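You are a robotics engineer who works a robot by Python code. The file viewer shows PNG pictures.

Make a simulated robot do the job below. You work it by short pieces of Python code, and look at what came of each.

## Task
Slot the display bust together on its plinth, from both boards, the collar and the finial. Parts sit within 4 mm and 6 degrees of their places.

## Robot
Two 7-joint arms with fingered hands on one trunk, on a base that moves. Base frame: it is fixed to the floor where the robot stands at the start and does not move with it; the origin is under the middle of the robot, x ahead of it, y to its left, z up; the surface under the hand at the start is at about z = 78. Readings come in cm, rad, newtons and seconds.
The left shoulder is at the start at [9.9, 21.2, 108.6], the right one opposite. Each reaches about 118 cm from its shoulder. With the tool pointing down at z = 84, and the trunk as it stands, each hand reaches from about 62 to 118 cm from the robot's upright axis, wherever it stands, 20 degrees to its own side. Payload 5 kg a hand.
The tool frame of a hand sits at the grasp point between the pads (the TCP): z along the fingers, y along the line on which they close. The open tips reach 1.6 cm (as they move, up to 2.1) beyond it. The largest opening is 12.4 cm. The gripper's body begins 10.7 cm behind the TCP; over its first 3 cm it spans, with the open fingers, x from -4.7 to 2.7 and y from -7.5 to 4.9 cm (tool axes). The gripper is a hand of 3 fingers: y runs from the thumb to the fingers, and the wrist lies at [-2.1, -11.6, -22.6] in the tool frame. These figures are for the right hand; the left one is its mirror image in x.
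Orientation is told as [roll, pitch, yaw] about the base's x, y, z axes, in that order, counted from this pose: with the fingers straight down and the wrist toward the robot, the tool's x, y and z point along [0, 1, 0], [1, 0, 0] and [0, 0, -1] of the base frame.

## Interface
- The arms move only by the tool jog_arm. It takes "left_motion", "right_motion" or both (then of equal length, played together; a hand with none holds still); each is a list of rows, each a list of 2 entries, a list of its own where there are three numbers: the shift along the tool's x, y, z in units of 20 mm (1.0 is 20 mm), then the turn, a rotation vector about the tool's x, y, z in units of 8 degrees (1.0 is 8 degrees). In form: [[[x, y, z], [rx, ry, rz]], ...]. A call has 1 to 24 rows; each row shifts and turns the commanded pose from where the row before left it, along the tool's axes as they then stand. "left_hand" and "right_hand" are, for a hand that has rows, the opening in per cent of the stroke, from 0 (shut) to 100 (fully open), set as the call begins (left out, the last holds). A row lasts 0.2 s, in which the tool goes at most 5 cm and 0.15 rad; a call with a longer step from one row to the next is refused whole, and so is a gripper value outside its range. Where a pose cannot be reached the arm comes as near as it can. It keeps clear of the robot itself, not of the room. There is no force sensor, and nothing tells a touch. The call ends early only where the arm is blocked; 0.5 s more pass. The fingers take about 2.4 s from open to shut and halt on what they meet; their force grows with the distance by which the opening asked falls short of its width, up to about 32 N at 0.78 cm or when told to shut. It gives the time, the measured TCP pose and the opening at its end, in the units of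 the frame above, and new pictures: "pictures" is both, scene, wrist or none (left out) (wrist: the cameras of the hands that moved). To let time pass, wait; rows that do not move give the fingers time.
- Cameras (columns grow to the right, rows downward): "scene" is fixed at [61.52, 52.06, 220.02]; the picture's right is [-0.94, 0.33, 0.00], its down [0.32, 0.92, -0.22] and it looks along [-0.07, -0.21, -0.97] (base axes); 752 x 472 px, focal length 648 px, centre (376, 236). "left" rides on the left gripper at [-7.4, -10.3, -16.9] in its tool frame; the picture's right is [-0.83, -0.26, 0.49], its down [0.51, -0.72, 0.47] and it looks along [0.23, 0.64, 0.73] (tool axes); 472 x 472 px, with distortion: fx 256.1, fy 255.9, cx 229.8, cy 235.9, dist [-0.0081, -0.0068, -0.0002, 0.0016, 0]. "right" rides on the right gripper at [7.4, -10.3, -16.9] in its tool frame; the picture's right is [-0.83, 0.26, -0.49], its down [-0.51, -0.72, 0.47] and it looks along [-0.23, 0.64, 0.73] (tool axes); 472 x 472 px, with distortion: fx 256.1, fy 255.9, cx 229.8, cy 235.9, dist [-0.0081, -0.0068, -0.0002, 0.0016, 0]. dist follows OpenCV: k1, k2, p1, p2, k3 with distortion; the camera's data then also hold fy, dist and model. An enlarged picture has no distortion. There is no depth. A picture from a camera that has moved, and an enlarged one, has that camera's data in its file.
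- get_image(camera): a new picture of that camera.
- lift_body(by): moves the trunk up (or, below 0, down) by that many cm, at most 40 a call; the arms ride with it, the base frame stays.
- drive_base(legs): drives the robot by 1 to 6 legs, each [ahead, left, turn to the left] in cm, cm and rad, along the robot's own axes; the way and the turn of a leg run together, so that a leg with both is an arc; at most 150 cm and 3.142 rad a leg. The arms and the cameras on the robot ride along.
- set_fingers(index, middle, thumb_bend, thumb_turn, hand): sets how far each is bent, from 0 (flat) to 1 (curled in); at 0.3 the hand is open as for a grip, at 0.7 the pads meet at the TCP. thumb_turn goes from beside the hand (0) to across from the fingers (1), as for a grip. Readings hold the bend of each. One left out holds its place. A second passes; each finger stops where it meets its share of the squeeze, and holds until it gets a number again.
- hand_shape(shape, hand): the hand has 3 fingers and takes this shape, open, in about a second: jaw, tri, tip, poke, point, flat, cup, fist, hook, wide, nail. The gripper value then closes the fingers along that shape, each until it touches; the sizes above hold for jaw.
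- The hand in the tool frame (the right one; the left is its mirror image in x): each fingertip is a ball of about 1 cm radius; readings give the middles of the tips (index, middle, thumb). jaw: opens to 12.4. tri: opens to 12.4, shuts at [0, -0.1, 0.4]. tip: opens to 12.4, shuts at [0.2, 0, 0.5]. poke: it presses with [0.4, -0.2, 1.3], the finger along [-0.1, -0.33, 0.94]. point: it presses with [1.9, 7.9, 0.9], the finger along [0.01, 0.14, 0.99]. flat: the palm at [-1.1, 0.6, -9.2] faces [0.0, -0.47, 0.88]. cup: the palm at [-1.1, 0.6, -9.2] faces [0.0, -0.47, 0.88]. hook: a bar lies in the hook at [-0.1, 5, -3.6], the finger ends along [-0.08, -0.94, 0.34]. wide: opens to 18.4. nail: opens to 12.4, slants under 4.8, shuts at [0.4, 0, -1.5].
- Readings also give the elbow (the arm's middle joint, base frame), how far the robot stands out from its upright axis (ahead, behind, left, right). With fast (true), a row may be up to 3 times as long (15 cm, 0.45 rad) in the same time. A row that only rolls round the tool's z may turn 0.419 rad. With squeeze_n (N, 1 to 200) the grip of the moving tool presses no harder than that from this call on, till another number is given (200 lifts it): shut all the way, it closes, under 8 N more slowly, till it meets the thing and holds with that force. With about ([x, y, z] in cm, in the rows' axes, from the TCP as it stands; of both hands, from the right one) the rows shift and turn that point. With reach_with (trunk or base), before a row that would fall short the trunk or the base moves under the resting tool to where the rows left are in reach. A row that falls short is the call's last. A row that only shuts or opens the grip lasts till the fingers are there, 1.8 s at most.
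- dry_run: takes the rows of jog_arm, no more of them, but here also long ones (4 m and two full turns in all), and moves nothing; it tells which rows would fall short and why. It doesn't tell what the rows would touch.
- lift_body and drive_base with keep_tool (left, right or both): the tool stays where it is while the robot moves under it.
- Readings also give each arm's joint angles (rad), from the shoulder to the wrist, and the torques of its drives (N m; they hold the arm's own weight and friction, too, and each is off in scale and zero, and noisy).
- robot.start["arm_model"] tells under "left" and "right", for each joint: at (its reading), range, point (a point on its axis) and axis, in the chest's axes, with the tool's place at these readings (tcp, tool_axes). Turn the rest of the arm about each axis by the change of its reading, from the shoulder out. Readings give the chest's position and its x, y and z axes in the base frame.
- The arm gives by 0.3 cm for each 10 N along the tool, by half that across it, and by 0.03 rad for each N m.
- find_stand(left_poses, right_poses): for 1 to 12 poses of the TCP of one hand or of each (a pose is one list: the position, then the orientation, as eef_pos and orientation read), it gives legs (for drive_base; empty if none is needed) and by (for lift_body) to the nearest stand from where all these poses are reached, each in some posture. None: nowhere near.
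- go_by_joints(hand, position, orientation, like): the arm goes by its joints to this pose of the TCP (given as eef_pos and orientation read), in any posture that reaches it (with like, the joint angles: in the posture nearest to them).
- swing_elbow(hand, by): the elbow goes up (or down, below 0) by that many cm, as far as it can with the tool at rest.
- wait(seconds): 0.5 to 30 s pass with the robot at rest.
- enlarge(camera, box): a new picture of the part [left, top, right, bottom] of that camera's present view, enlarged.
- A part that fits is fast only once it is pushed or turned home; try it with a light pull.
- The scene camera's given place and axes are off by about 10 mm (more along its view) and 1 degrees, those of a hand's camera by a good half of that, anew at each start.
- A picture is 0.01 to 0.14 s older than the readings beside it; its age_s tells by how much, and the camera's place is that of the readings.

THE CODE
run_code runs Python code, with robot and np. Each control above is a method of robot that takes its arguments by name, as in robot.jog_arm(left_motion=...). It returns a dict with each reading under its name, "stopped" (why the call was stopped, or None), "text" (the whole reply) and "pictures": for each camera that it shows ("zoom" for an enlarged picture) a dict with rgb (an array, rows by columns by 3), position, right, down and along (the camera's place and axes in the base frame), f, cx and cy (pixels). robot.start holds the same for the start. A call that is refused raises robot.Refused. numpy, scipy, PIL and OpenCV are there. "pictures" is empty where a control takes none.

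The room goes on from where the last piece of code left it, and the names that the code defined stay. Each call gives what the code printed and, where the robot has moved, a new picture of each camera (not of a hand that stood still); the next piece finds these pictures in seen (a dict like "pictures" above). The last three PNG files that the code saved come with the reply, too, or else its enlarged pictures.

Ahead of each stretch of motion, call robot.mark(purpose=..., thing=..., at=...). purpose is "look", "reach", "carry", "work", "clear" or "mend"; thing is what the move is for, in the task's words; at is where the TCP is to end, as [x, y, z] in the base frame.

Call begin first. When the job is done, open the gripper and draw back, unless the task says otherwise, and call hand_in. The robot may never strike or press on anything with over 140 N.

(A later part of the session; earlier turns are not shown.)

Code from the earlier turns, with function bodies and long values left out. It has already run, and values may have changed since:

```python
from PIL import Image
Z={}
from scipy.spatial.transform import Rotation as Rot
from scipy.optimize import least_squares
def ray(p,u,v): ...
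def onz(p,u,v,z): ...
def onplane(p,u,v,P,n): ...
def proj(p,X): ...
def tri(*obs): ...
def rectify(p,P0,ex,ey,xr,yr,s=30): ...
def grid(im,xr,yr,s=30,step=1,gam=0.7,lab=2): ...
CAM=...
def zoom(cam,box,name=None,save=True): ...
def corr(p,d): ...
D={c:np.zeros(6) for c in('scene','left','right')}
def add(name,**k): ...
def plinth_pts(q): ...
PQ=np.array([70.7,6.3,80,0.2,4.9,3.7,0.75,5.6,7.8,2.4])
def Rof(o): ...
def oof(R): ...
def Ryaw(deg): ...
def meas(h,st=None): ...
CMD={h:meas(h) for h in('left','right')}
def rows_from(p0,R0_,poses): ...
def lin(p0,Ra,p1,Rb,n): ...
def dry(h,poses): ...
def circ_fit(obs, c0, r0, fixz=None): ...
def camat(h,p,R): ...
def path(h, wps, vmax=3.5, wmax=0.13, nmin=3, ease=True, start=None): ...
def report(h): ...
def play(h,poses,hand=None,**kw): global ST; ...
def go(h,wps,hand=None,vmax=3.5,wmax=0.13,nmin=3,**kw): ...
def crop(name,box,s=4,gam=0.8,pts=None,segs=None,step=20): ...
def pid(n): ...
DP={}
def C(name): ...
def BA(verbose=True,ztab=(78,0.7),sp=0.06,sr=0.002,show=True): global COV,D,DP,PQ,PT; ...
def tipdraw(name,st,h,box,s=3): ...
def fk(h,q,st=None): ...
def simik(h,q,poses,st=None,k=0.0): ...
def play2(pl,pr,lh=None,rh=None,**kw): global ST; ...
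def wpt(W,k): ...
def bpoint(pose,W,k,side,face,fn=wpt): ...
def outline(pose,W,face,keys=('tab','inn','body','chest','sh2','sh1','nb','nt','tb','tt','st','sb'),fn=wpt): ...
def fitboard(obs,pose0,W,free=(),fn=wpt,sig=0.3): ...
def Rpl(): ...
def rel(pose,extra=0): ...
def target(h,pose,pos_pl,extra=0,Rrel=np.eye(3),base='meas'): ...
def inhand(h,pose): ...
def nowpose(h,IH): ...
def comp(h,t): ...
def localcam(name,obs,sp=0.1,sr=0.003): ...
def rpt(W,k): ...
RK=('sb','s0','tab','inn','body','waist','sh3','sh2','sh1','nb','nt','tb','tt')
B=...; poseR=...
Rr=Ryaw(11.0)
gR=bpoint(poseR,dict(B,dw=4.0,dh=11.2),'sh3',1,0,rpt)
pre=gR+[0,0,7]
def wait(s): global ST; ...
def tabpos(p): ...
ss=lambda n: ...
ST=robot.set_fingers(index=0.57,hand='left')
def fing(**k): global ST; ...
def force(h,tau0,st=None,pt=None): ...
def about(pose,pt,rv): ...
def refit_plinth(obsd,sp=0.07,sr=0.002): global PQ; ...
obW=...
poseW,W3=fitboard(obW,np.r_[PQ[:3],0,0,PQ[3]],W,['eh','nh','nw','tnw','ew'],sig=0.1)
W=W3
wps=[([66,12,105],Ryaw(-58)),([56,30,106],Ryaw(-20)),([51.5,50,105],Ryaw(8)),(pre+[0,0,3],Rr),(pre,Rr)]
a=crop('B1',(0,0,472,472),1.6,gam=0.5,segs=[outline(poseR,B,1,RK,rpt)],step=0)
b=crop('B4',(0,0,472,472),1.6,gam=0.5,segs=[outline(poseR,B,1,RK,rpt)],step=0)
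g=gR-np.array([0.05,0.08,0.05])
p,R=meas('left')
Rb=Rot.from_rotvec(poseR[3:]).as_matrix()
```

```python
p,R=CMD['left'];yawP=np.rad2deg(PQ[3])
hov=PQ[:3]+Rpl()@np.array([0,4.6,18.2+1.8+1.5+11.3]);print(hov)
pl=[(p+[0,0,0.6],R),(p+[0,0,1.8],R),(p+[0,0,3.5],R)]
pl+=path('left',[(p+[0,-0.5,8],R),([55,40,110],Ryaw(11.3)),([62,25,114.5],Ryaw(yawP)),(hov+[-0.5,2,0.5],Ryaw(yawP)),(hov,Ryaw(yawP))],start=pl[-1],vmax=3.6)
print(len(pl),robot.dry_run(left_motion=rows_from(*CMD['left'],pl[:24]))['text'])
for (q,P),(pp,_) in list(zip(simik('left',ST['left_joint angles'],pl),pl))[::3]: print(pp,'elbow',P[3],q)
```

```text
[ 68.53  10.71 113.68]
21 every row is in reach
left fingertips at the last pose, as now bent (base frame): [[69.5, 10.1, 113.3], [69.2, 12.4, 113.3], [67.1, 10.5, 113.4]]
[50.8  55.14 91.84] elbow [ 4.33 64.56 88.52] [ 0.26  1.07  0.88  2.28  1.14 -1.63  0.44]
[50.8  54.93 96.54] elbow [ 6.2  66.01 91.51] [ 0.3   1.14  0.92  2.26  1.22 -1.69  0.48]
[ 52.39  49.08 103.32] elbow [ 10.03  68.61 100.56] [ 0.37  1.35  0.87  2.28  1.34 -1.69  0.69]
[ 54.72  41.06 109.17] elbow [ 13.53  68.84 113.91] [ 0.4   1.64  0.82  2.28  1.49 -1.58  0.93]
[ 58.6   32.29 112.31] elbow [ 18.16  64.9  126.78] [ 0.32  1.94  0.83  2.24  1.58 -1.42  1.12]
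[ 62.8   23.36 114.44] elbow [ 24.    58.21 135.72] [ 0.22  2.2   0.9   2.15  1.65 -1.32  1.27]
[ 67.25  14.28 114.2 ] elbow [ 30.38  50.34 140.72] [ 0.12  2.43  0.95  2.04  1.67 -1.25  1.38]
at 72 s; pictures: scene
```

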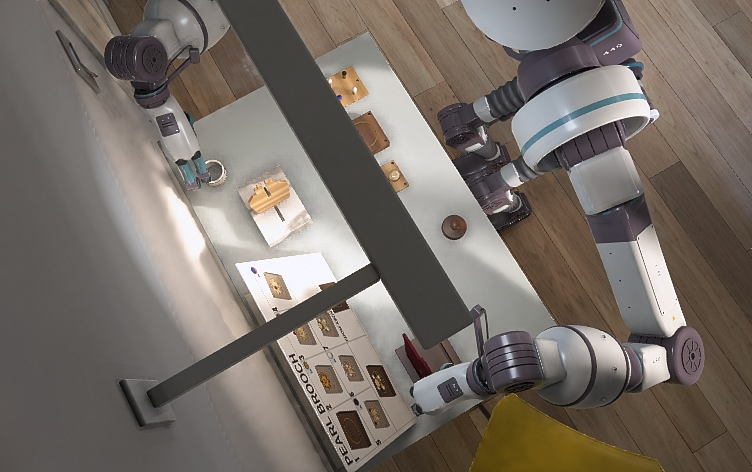

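```python
hov=hov+[0,0,1.0]
pl=[(p+[0,0,0.6],R),(p+[0,0,1.8],R),(p+[0,0,3.5],R)]
pl+=path('left',[(p+[0,-0.5,8],R),([55,40,110.5],Ryaw(11.3)),([62,25,115.2],Ryaw(yawP)),(hov+[-0.5,2,0.3],Ryaw(yawP)),(hov,Ryaw(yawP))],start=pl[-1],vmax=3.6)
robot.mark(purpose='carry',thing='red board',at=list(hov))
play('left',pl)
print(ST['left_fingertips'],ST['left_elbow'],ST['left_joint angles'],ST['left_joint torques'])
zoom('right',[130,0,290,160],'C1');zoom('left',[185,190,385,390],'C2');zoom('scene',[200,120,340,260],'C3');
```

```text
left at [ 68.63  10.74 114.92] rpy [-0.06  0.17 11.69] | err [0.1  0.03 0.24] [-0.09  0.16  0.05] gap 0.02 t 76.4
[[-0.76, 0.67, 0.56], [1.54, 0.8, 0.36], [-0.12, -1.29, 0.41]] [33.75, 48.28, 140.65] [0.031, 2.478, 1.047, 1.991, 1.658, -1.302, 1.41] [22.61, 5.56, 14.58, -11.26, -1.07, 0.46, 0.18]
at 76 s; pictures: scene, left, C1.png, C2.png, C3.png
```

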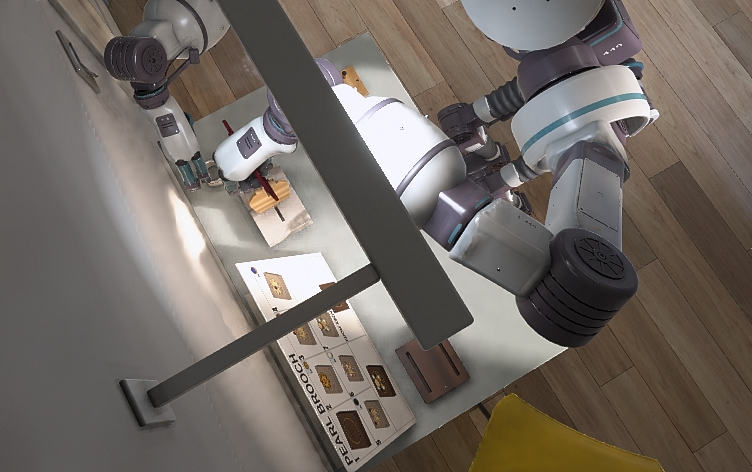

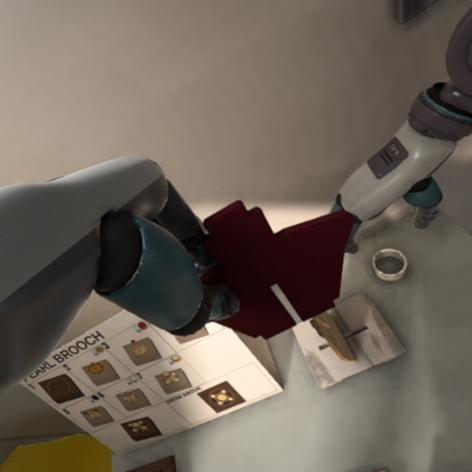

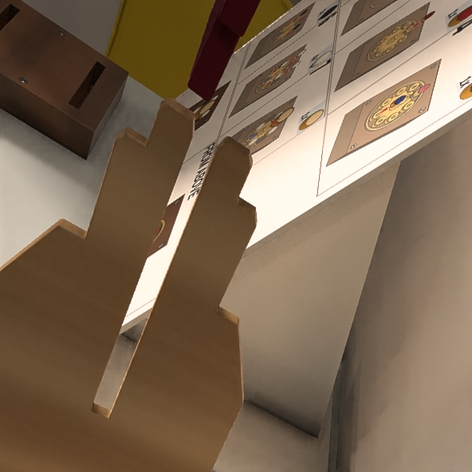

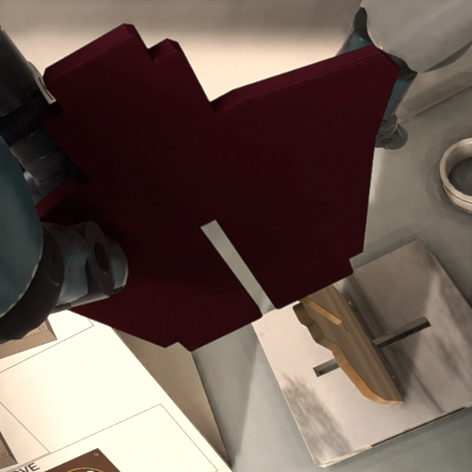

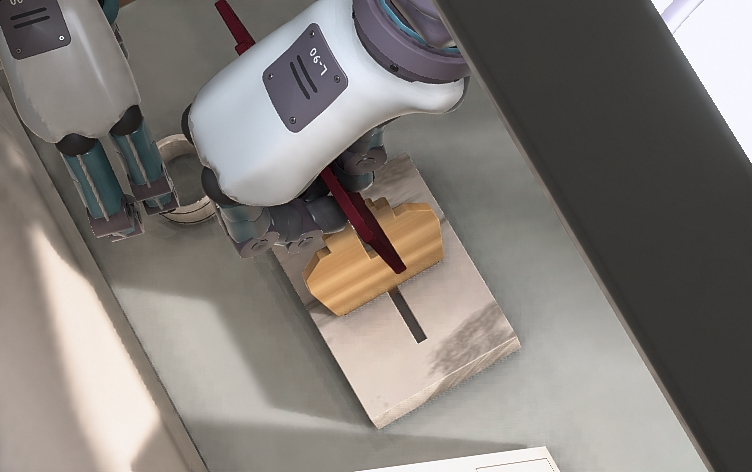

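```python
zoom('right',[165,0,245,80],'C4',save=False);zoom('left',[235,245,355,365],'C5',save=False);zoom('scene',[200,112,325,191],'C6',save=False);zoom('scene',[212,165,337,245],'C7',save=False);zoom('left',[285,280,415,410],'C8',save=False);zoom('right',[65,130,205,270],'C9',save=False)
Image.fromarray(np.hstack([crop('C4',(100,0,340,330),3,gam=0.5),crop('C9',(0,0,472,472),990/472,gam=0.8,step=0)])[:990]).save('a.png')
Image.fromarray(np.hstack([crop('C5',(0,0,472,472),1.8,gam=0.5,step=40),crop('C8',(0,0,472,472),1.8,gam=0.7,step=40)])).save('b.png')
Image.fromarray(np.hstack([crop('C6',(150,30,350,230),4,gam=0.5),crop('C7',(220,0,420,200),4,gam=0.5)])).save('c.png')
```

```text
at 76 s; pictures: a.png, b.png, c.png
```

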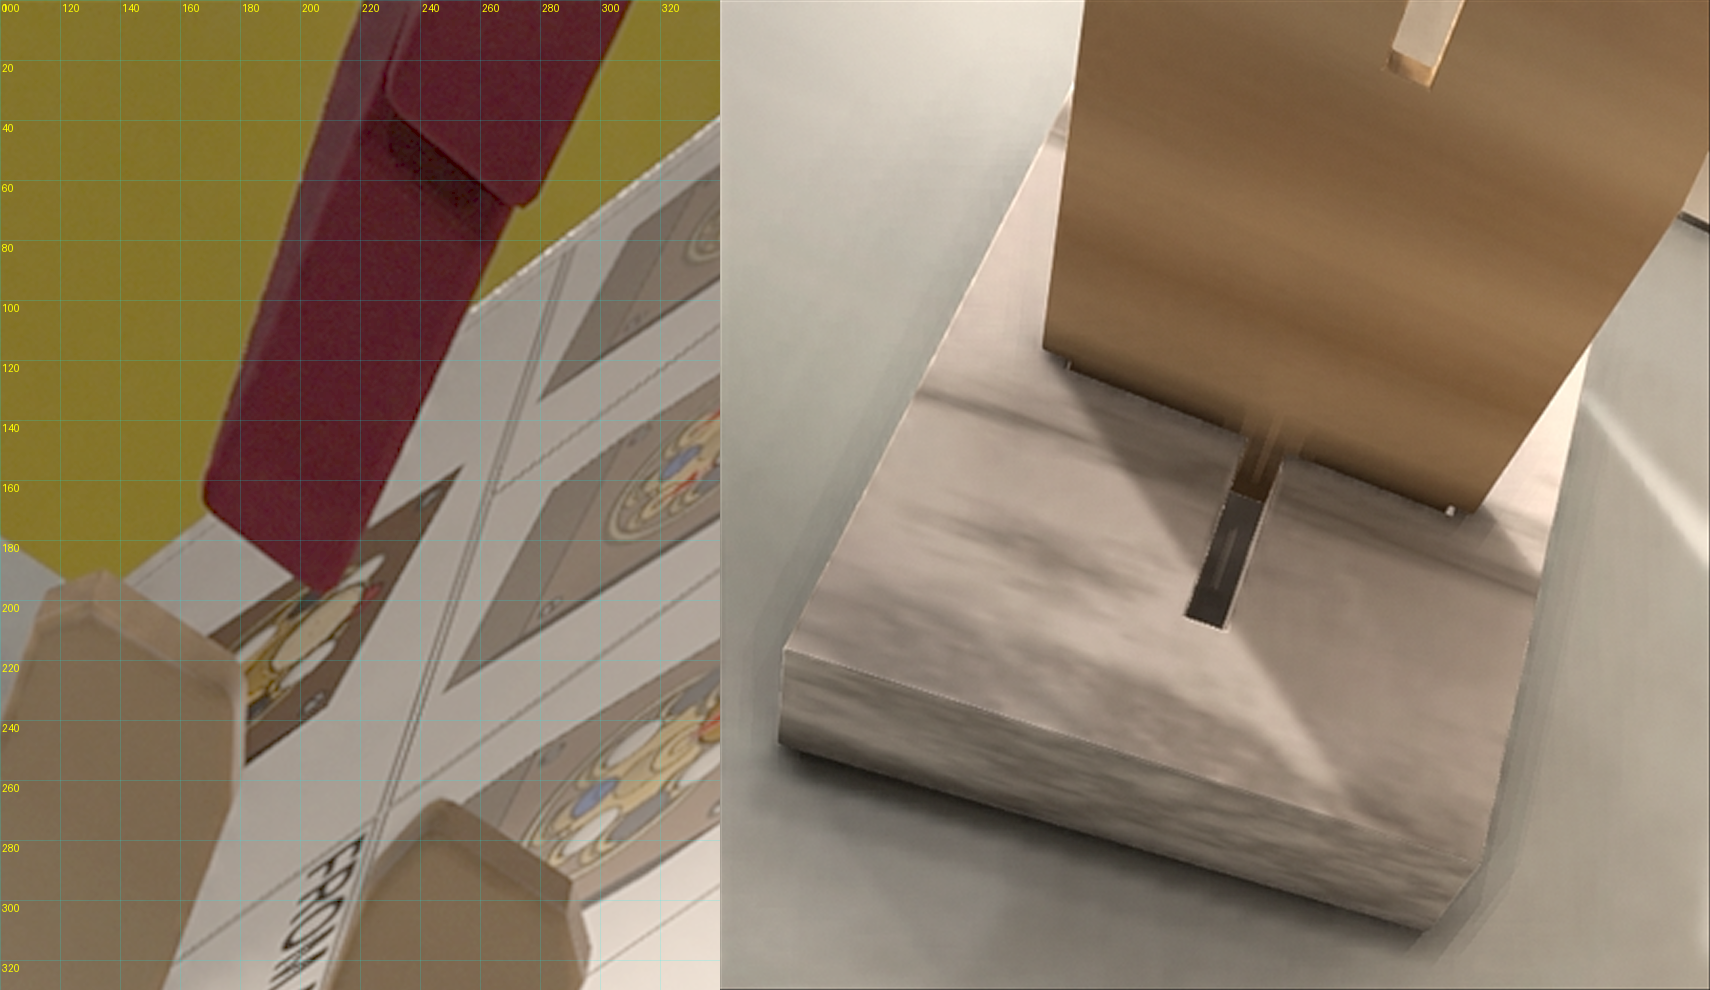

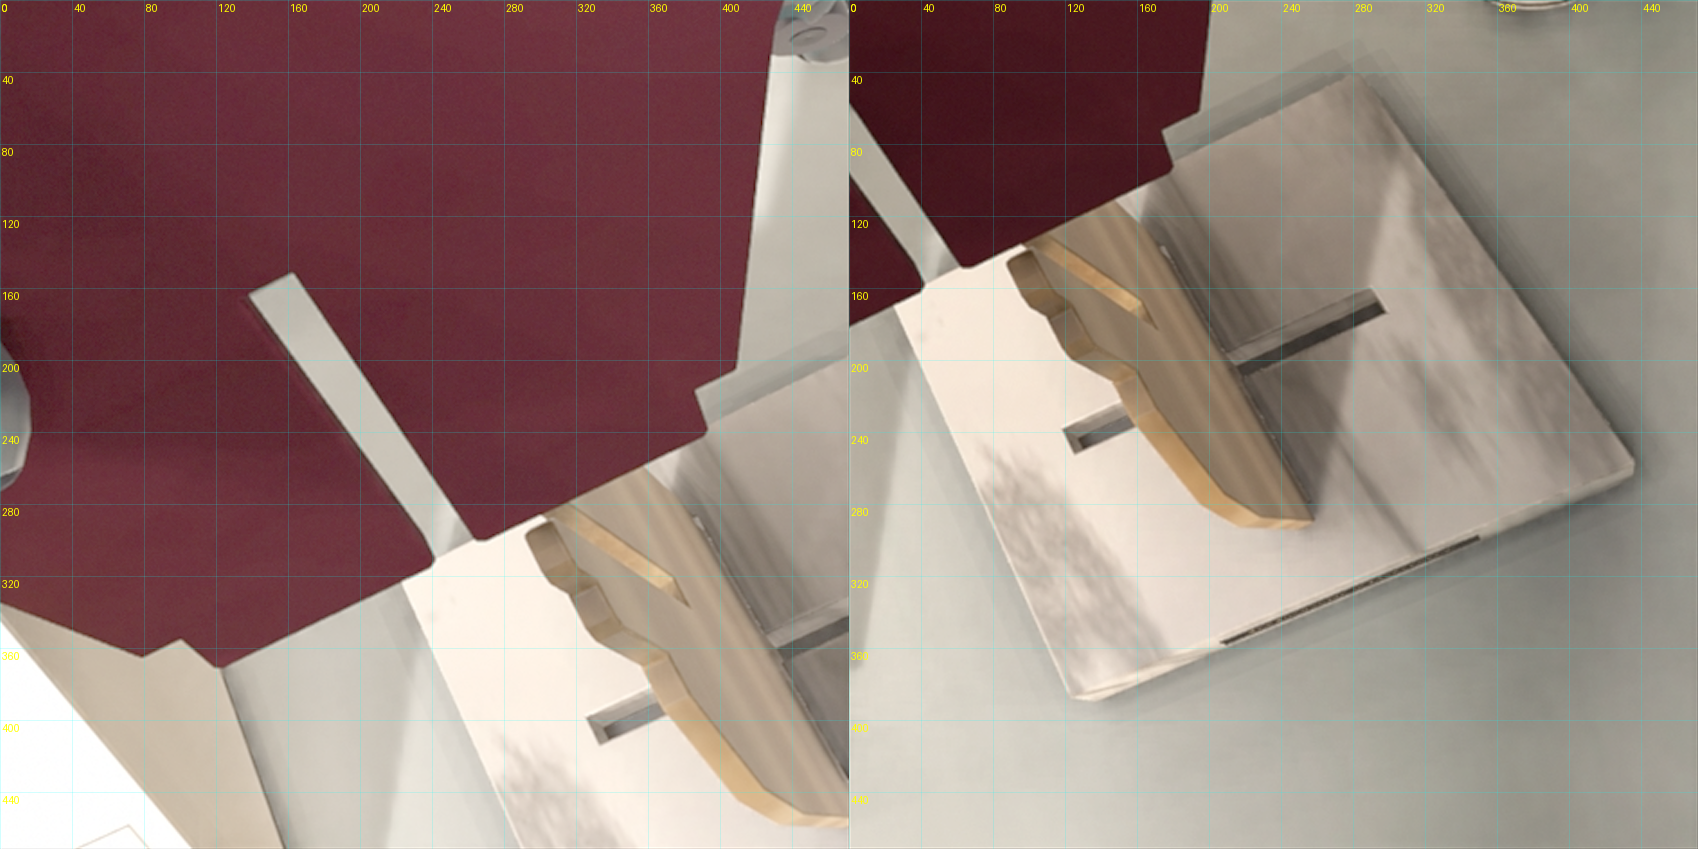

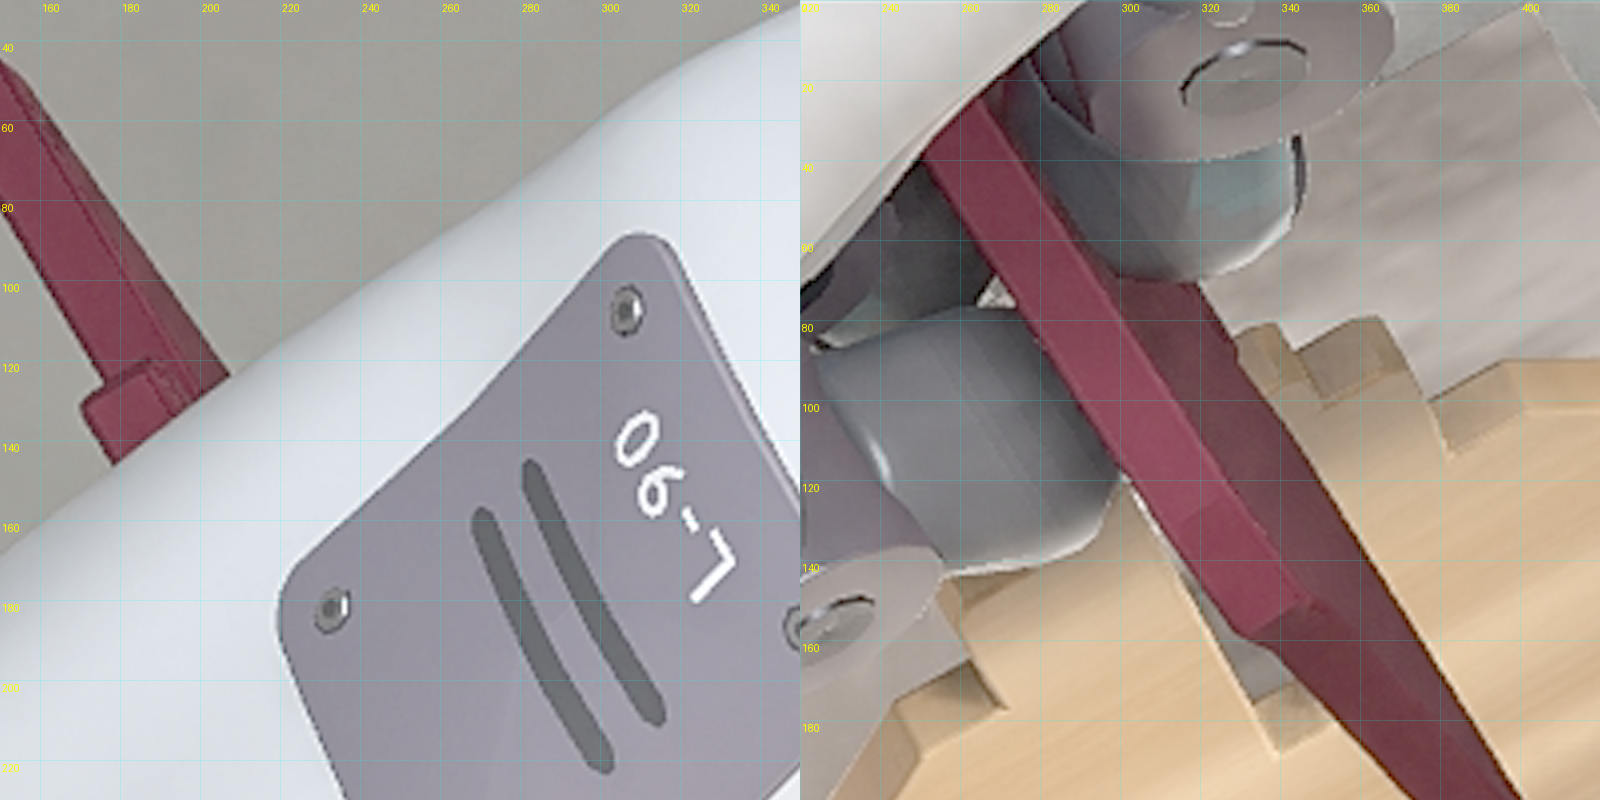

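```python
refit_plinth({'B3':dict(Pfm=(151,141),Pnm=(403,2),Pnp=(595,323),Bnp=(603,342),Lpf=(422,336),Lpn=(439,327)),'A4':dict(Pnm=(35,312),Bnm=(32,356),Pfm=(362,416),Lmn=(224,296),Lmf=(244,303)),'A3':dict(Pnm=(281,37),Pnp=(410,404),Bnp=(417,417),Pfp=(122,456),Lpf=(228,347),Lpn=(248,343))})
localcam('C9',dict(Pnm=(31,309),Bnm=(28,354),Pfm=(361.5,412),Lmn=(221,294),Lmf=(241,301)))
localcam('C8',dict(Pnp=(124,385.5),Pnm=(436.5,256.5),Pfm=(279.5,39.5),Lpf=(118.5,239),Lpn=(125,253),Lmf=(290.5,160),Lmn=(299,173.5)))
obR=[('C4','body',-1,1,(227,36)),('C4','body',-1,-1,(275,71)),('C4','tab',-1,1,(166,168)),('C4','tab',-1,-1,(210,200)),
('C5','body',-1,1,(409,205)),('C5','inn',-1,1,(385.5,216.5)),('C5','tab',-1,1,(394,241)),('C5','s0',-1,1,(264.5,301.5)),('C5','tab',1,1,(121.5,372)),('C5','inn',1,1,(100.5,355)),('C5','body',1,1,(79,365.5)),('C5','sb',-1,1,(163,151)),('C5','sb',1,1,(134,166)),('C5','waist',-1,1,(429,30)),
('C2','sh3',-1,1,(399,71)),('C2','nb',-1,1,(217,113)),('C2','nb',1,1,(86,182)),
('C7','sh3',1,1,(344,149)),('C7','sh3',1,-1,(331,160)),('C3','body',1,1,(406,268)),('C3','body',1,-1,(397,274)),('C6','nt',-1,-1,(169,130)),('C6','nt',-1,1,(186,119))]
poseR,B2=fitboard(obR,np.r_[PQ[:3]+[0,0.5,22.6],0,0,PQ[3]+np.pi/2],B,['tw','bw','td','sw','sh','t','dw','dh','cw','ch'],fn=rpt,sig=0.1);rel(poseR,90);print({k:round(float(v),2) for k,v in B2.items()})
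for sd_ in(-1,1): print(Rpl().T@(bpoint(poseR,B2,'tab',sd_,0,rpt)-PQ[:3]),Rpl().T@(bpoint(poseR,B2,'s0',sd_,0,rpt)-PQ[:3]))
poseW,_=fitboard(obW+[('B3','sb',1,1,(339,190)),('B3','sb',-1,1,(358,180)),('B3','nb',-1,1,(383,114)),('B3','nb',1,1,(272,177))],poseW,W);rel(poseW)
print('wood top',Rpl().T@((bpoint(poseW,W,'st',1,0)+bpoint(poseW,W,'st',-1,0))/2-PQ[:3]),'slot bottom',Rpl().T@((bpoint(poseW,W,'sb',1,0)+bpoint(poseW,W,'sb',-1,0))/2-PQ[:3]))
sg=[outline(poseR,B2,1,RK,rpt),outline(poseR,B2,-1,RK,rpt),outline(poseW,W,-1)]
Image.fromarray(np.hstack([crop('C4',(0,0,472,472),1.6,gam=0.5,segs=sg,step=0),crop('C2',(0,0,472,472),1.6,gam=0.5,segs=sg[::2],step=0)])).save('a.png')
```

```text
plinth [69.48  6.19 80.88] 11.711369822184187 max res 2.3265079210185036
C9 [0.06 0.02 0.05] [-0.    0.11 -0.06] res 0.6971353468754842
C8 [-0.14 -0.02  0.07] [ 0.15 -0.29  0.34] res 2.5521612525066075
rms 1.8062066923362383 [(('C4', 'body', -1, -1), [-0.8, 3.7]), (('C2', 'sh3', -1, 1), [-5.1, -1.8]), (('C2', 'nb', -1, 1), [-5.1, -1.3]), (('C2', 'nb', 1, 1), [2.8, -3.7]), (('C7', 'sh3', 1, 1), [3.6, 0.5]), (('C6', 'nt', -1, -1), [0.7, -3.4]), (('C6', 'nt', -1, 1), [1.4, -3.4])]
sd [0.01 0.01 0.02 0.11 0.14 0.12]
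in plinth frame: pos [-0.64  2.13 22.14] rot deg [5.34 4.31 1.44]
{'tw': 4.46, 'td': 1.73, 'bw': 5.16, 'cw': 6.76, 'ch': 7.78, 'dw': 7.9, 'dh': 11.46, 'fw': 7.43, 'fh': 12.48, 'ew': 2.95, 'eh': 13.92, 'nw': 2.18, 'nh': 17.11, 'tnw': 1.38, 'top': 18.18, 'sw': 0.36, 'sh': 8.3, 't': 0.57}
[-0.68 -2.15 20.01] [-0.77  1.93 20.39]
[-0.87  6.74 20.85] [-0.78  2.65 20.46]
rms 1.3250752506674657 [(('A4', 'sb', -1, -1), [1.7, -2.9]), (('A1', 'sh2', -1, 1), [1.7, -2.7])]
sd [0.02 0.02 0.01 0.11 0.09 0.28]
in plinth frame: pos [-0.03  0.08  0.06] rot deg [-3.63  0.09  0.28]
wood top [-0.01  1.23 18.2 ] slot bottom [-0.02  0.61  8.45]
at 76 s; pictures: a.png
```

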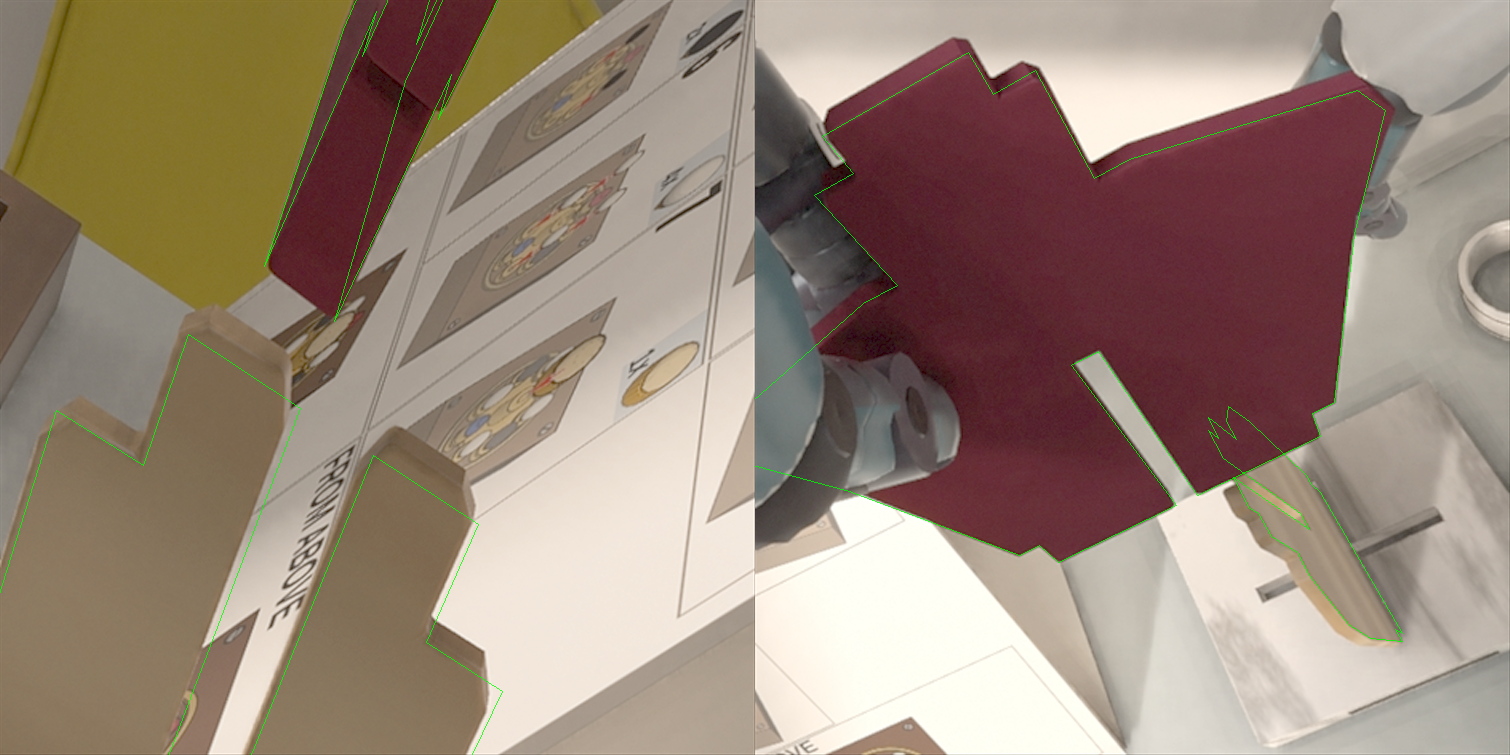

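```python
B=dict(B2,ch=8.3)
IH=inhand('left',poseR)
t=comp('left',target('left',poseR,[0,0.6,20.6],extra=90));print(t[0],np.rad2deg(oof(t[1])))
print(dry('left',[t,(t[0]-[0,0,10],t[1]),(t[0]-[0,0,21.5],t[1])]).split('\n')[0])
robot.mark(purpose='carry',thing='red board',at=list(t[0]))
go('left',[(t[0]+[0,0,0.7],t[1]),t],vmax=0.7,wmax=0.04)
rel(nowpose('left',IH),90);print(ST['left_fingertips'])
zoom('right',[165,0,245,80],'D4',save=False);zoom('left',[235,245,355,365],'D5',save=False);zoom('scene',[200,112,340,252],'D3');zoom('left',[185,190,385,390],'D2',save=False);zoom('left',[255,255,405,405],'D8',save=False);zoom('right',[65,130,205,270],'D9',save=False)
Image.fromarray(np.hstack([crop('D4',(40,0,340,330),3,gam=0.5),crop('D2',(0,0,472,472),990/472,gam=0.5,step=40)])[:990]).save('a.png')
Image.fromarray(np.hstack([crop('D5',(0,0,472,472),2,gam=0.5,step=40),crop('D8',(0,0,472,472),2,gam=0.7,step=40)])).save('b.png')
```

```text
[ 68.46  10.24 112.87] [-5.29 -4.38 10.4 ]
every row is in reach
left at [ 68.48  10.29 113.03] rpy [-5.27 -4.3  10.6 ] | err [0.02 0.05 0.16] [0.   0.08 0.2 ] gap 0.02 t 77.9
in plinth frame: pos [-0.04  0.65 20.51] rot deg [ 0.08 -0.1   0.17]
[[-0.6, 0.67, 0.53], [1.54, 0.8, 0.36], [0.09, -1.28, 0.36]]
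at 78 s; pictures: scene, left, D3.png, a.png, b.png
```

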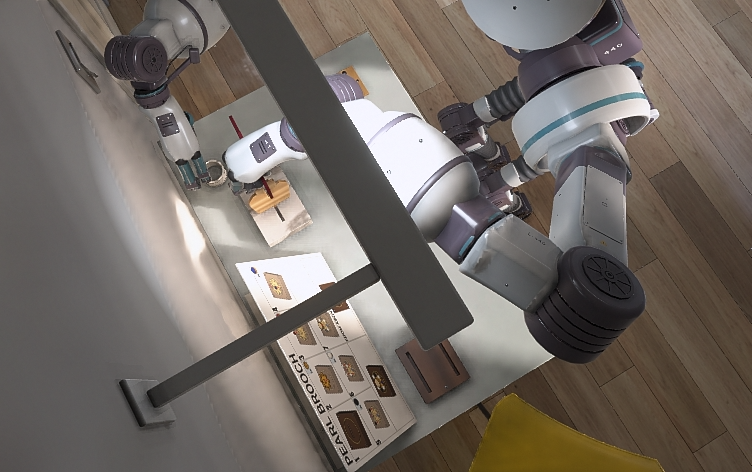

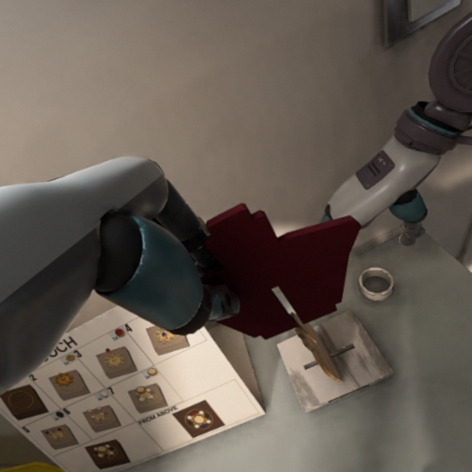

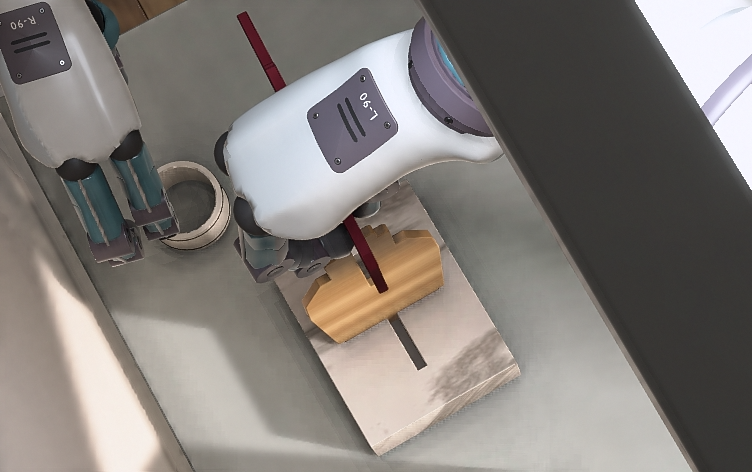

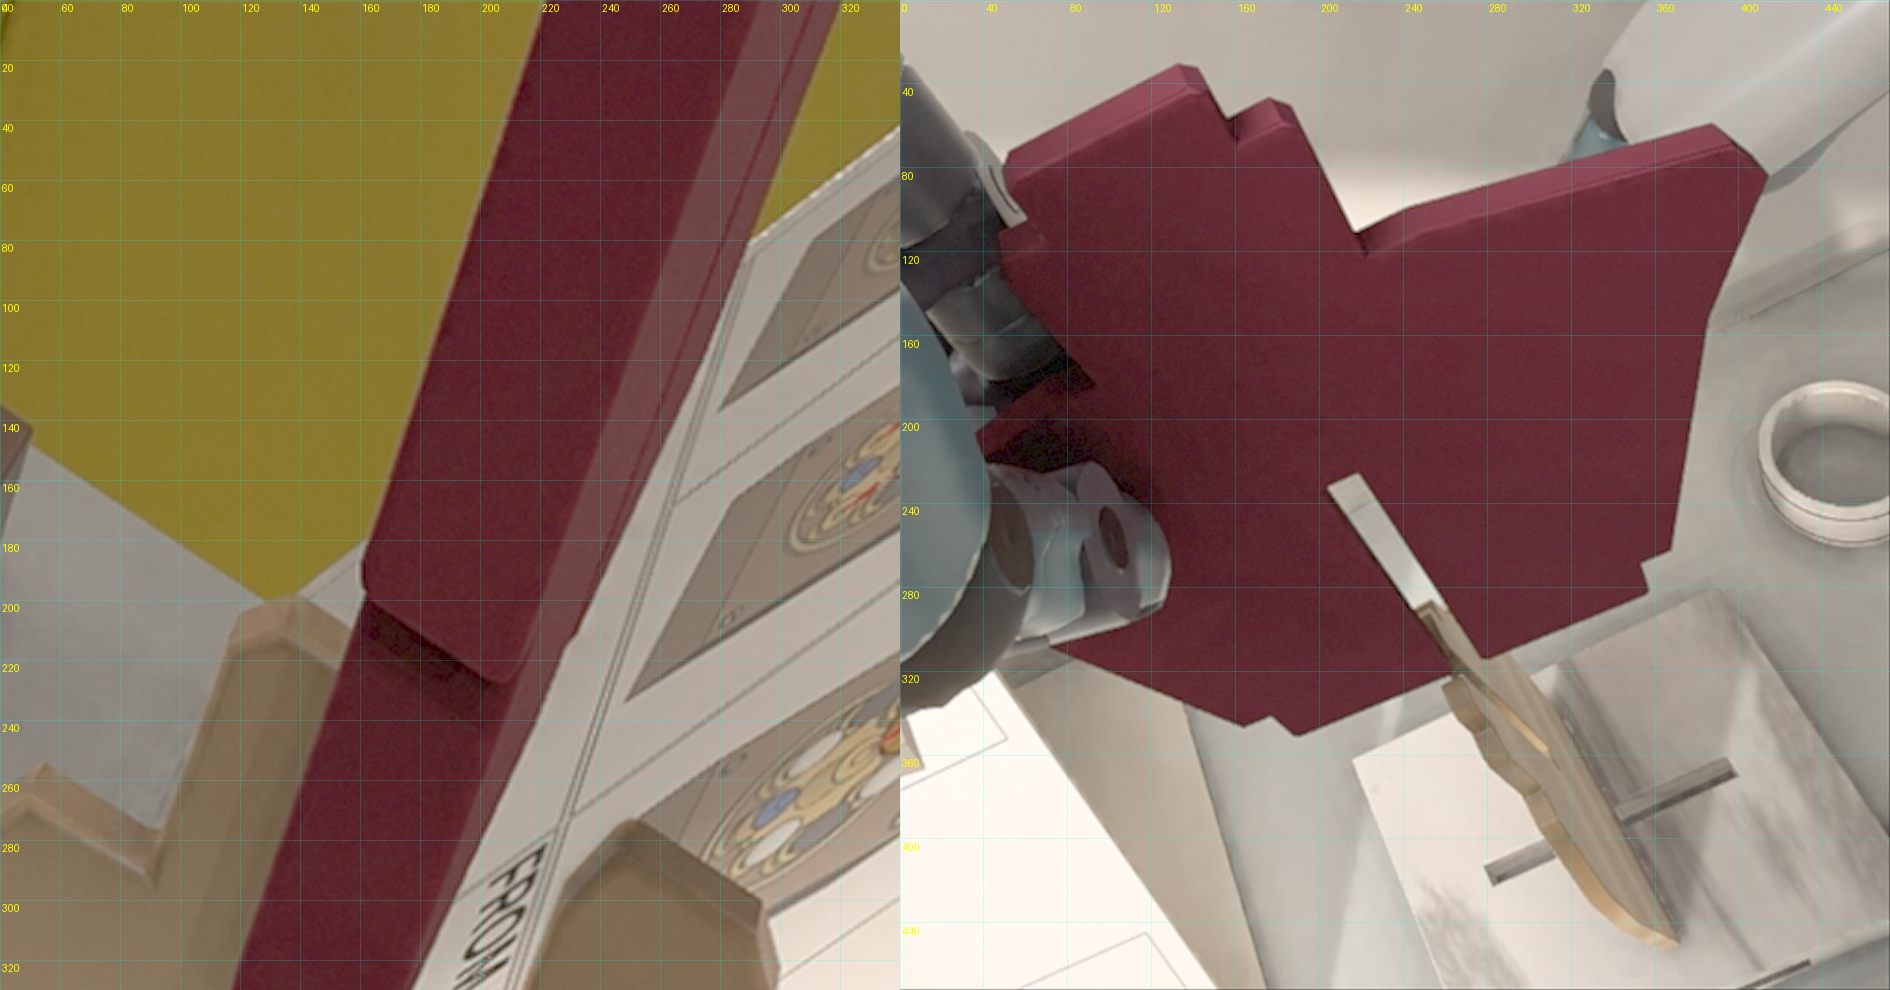

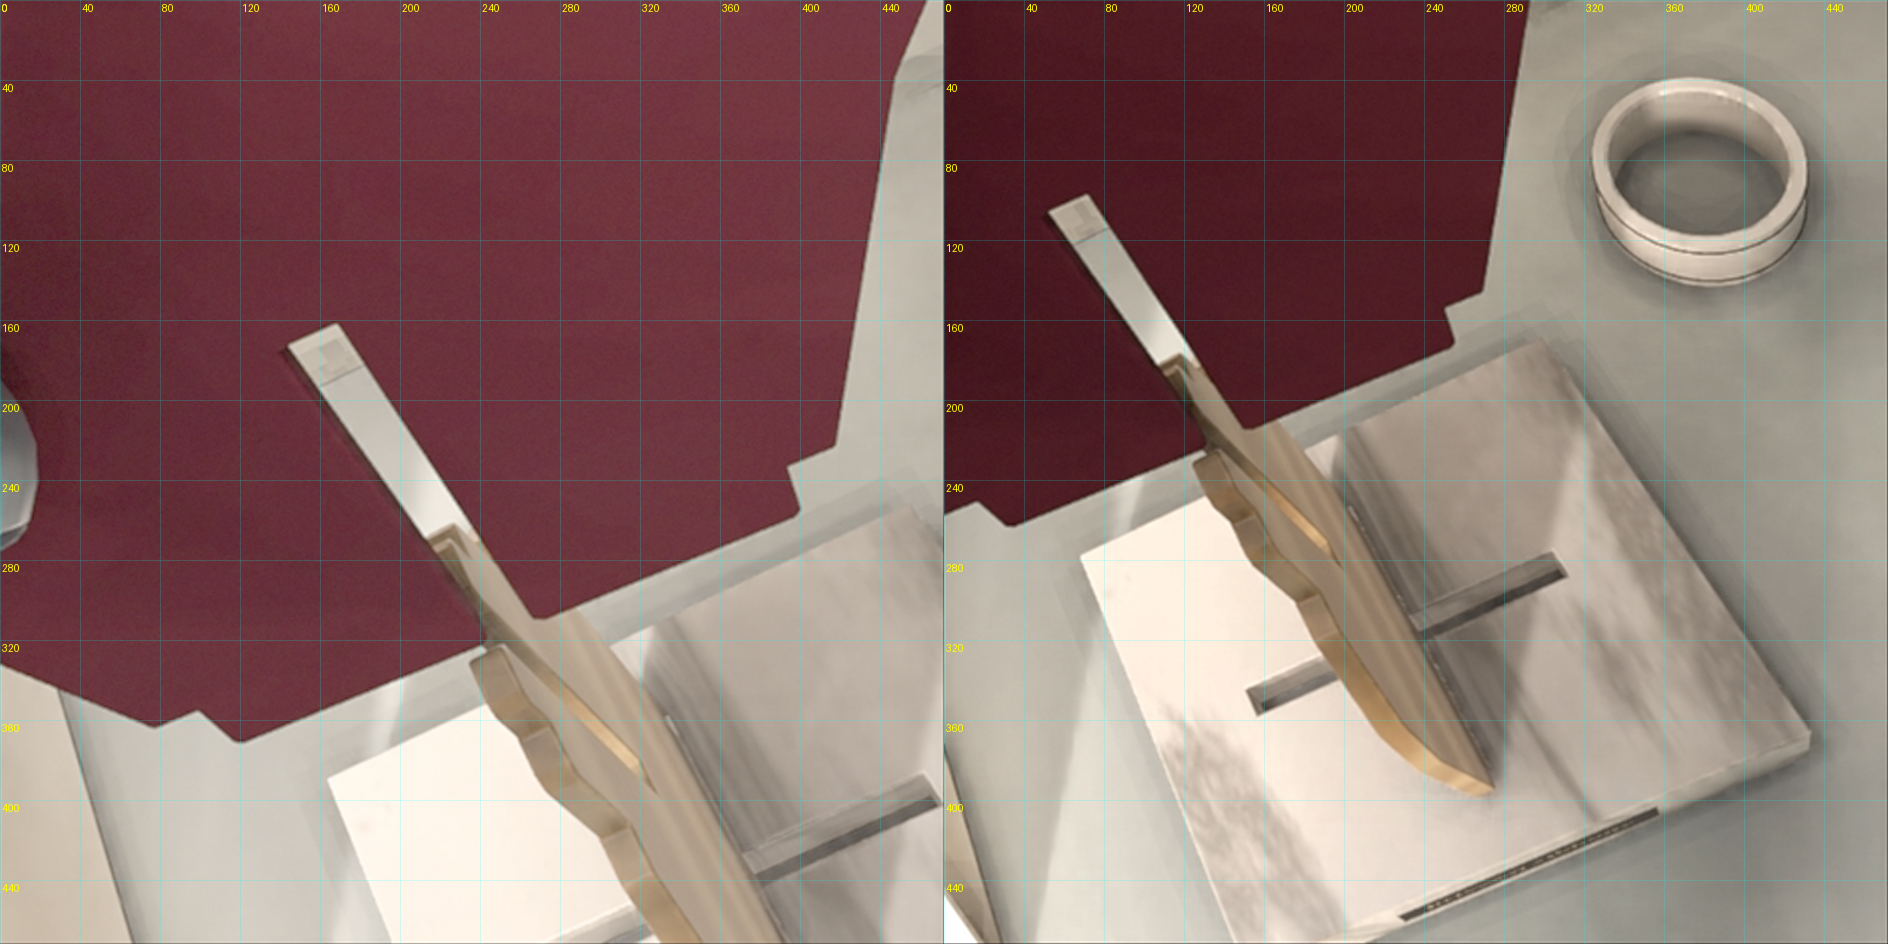

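```python
zoom('right',[155,20,235,100],'D1',save=False);zoom('scene',[205,108,330,187],'D6',save=False);zoom('scene',[212,165,337,245],'D7',save=False)
Image.fromarray(np.hstack([crop('D1',(40,40,340,400),2.5,gam=0.5),crop('D9',(0,0,472,472),900/472,gam=0.8,step=40)])[:900]).save('a.png')
Image.fromarray(np.hstack([crop('D6',(130,30,330,230),4,gam=0.5),crop('D7',(250,30,450,230),4,gam=0.5)])).save('c.png')
```

```text
at 78 s; pictures: a.png, c.png
```

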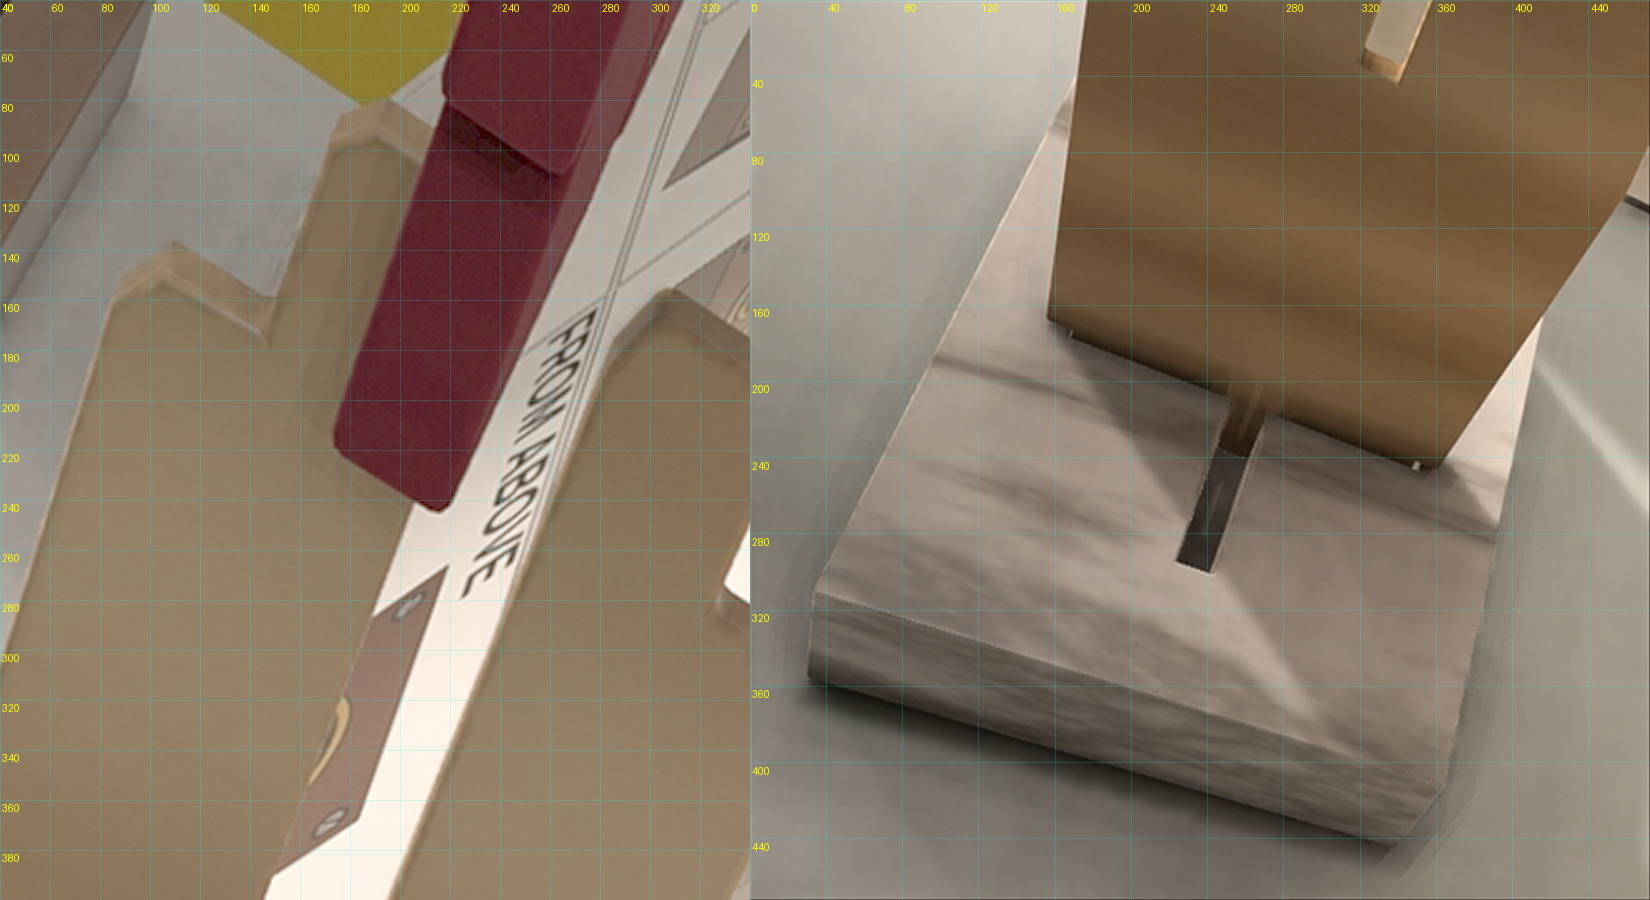

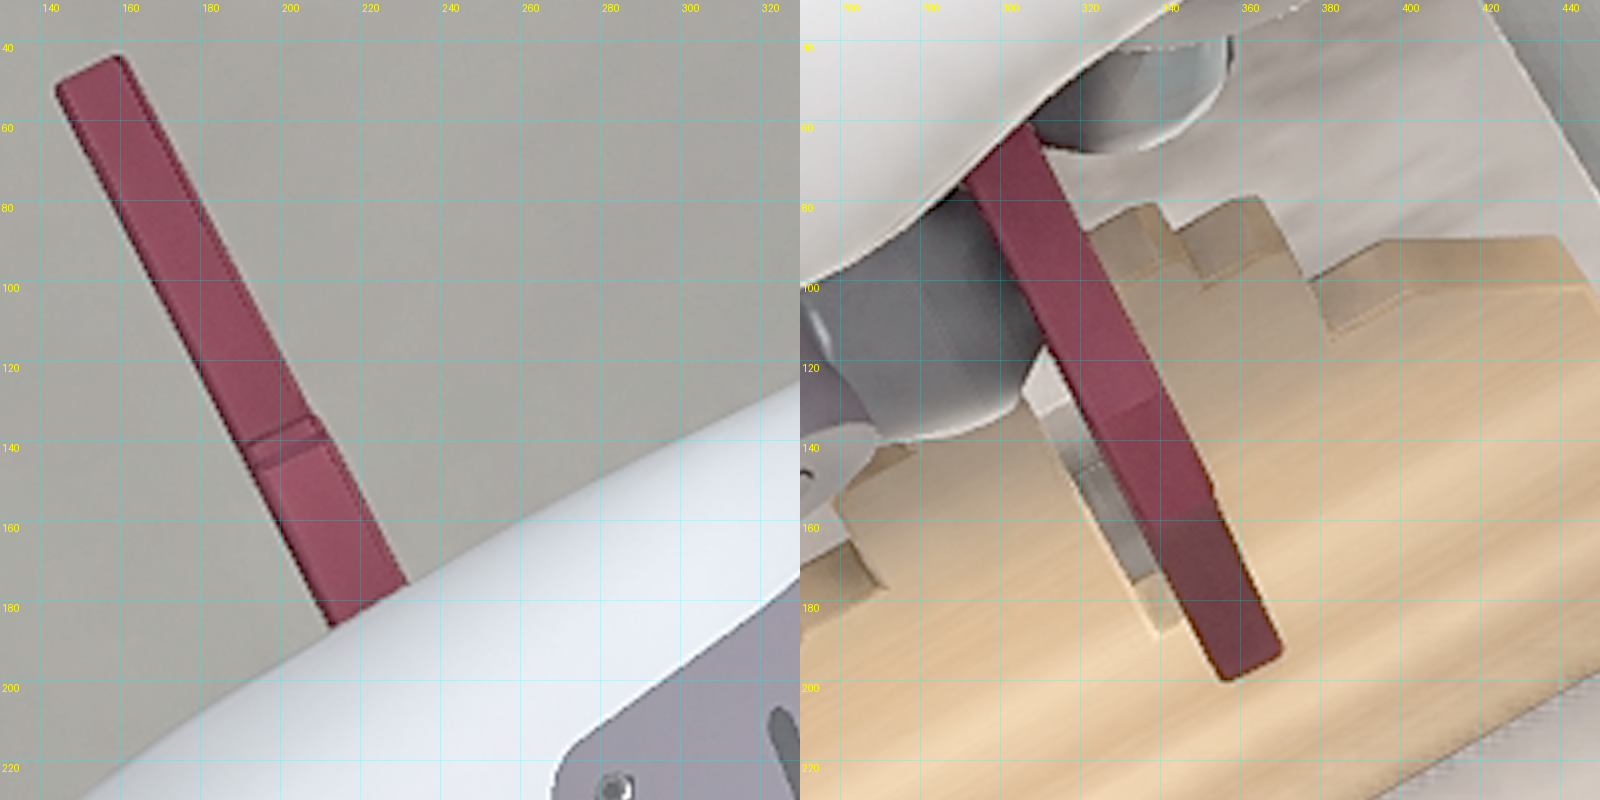

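```python
def localcam2(items,sp=0.1,sr=0.003):
    # items: list of (picture, X, uv) from one camera pose
    n0=items[0][0]
    def f(d): return np.r_[np.concatenate([proj(corr(Z[n],D[CAM[n]]+d),X)[0]-uv for n,X,uv in items])/1.0,d/np.r_[[sp]*3,[sr]*3]]
    s=least_squares(f,np.zeros(6),loss='soft_l1',f_scale=1.5)
    for n,_,_ in items: DP[pid(n)]=s.x
    print(n0,s.x[:3],np.rad2deg(s.x[3:]),'res',np.abs(s.fun[:-6]).max())
def pp(n,**k):
    P=plinth_pts(PQ);return [(n,P[a],uv) for a,uv in k.items()]
def wp(n,k,side,face,uv): return [(n,bpoint(poseW,W,k,side,face),uv)]
localcam2(pp('D9',Pnm=(33,310),Bnm=(30,354),Pfm=(364,413),Lmn=(222,294),Lmf=(243,301))+wp('D1','tb',-1,-1,(146,178))+wp('D9','sb',-1,-1,(319,35))+wp('D9','sb',1,-1,(341,44)))
localcam2(pp('D8',Pfp=(68,278),Pnm=(433,364),Lpf=(150,345),Lpn=(156,358),Lmf=(304,275),Lmn=(312,288)))
obR=[('D1','body',-1,1,(215,78)),('D1','body',-1,-1,(266,113)),('D1','tab',-1,1,(171,219)),('D1','tab',-1,-1,(217,247)),
('D5','body',-1,1,(418,222.5)),('D5','inn',-1,1,(393.5,233)),('D5','tab',-1,1,(401,257)),('D5','s0',-1,1,(268,310.5)),('D5','tab',1,1,(120,372)),('D5','inn',1,1,(99,355)),('D5','body',1,1,(77,364.5)),('D5','sb',-1,1,(168.5,161.5)),('D5','sb',1,1,(139,175)),
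('D2','sh3',-1,1,(414,84)),('D2','nb',-1,1,(222,122)),('D2','nb',1,1,(94,184)),
('D7','sh3',1,1,(354,154)),('D7','sh3',1,-1,(338,163)),('D7','body',1,1,(371.5,193)),('D7','body',1,-1,(356,201.5)),('D6','sh3',-1,-1,(143,51)),('D6','sh3',-1,1,(160,42.5))]
poseR,B2=fitboard(obR,nowpose('left',IH),B,['dw','dh','t'],fn=rpt,sig=0.1);rel(poseR,90);print({k:round(float(v),2) for k,v in B2.items()})
def showR(pose):
    for sd_ in(-1,1): print('tab',Rpl().T@(bpoint(pose,B,'tab',sd_,0,rpt)-PQ[:3]),'mouth',Rpl().T@(bpoint(pose,B,'s0',sd_,0,rpt)-PQ[:3]))
showR(poseR)
```

```text
D9 [ 0.13 -0.06 -0.01] [0.07 0.01 0.1 ] res 1.350357392813578
D8 [-0.08 -0.   -0.  ] [ 0.09 -0.12  0.27] res 1.6494385054310783
rms 1.2138231025833977 [(('D2', 'sh3', -1, 1), [0.9, -5.0])]
sd [0.01 0.01 0.01 0.11 0.1  0.09]
in plinth frame: pos [-0.38  0.6  20.66] rot deg [ 0.57 -0.52 -2.84]
{'tw': 4.46, 'td': 1.73, 'bw': 5.16, 'cw': 6.76, 'ch': 8.3, 'dw': 8.0, 'dh': 11.63, 'fw': 7.43, 'fh': 12.48, 'ew': 2.95, 'eh': 13.92, 'nw': 2.18, 'nh': 17.11, 'tnw': 1.38, 'top': 18.18, 'sw': 0.36, 'sh': 8.3, 't': 0.58}
tab [-0.58 -3.84 18.89] mouth [-0.38  0.26 18.93]
tab [-0.14  5.08 18.98] mouth [-0.34  0.98 18.94]
at 78 s; pictures: none, as the robot has not moved
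```

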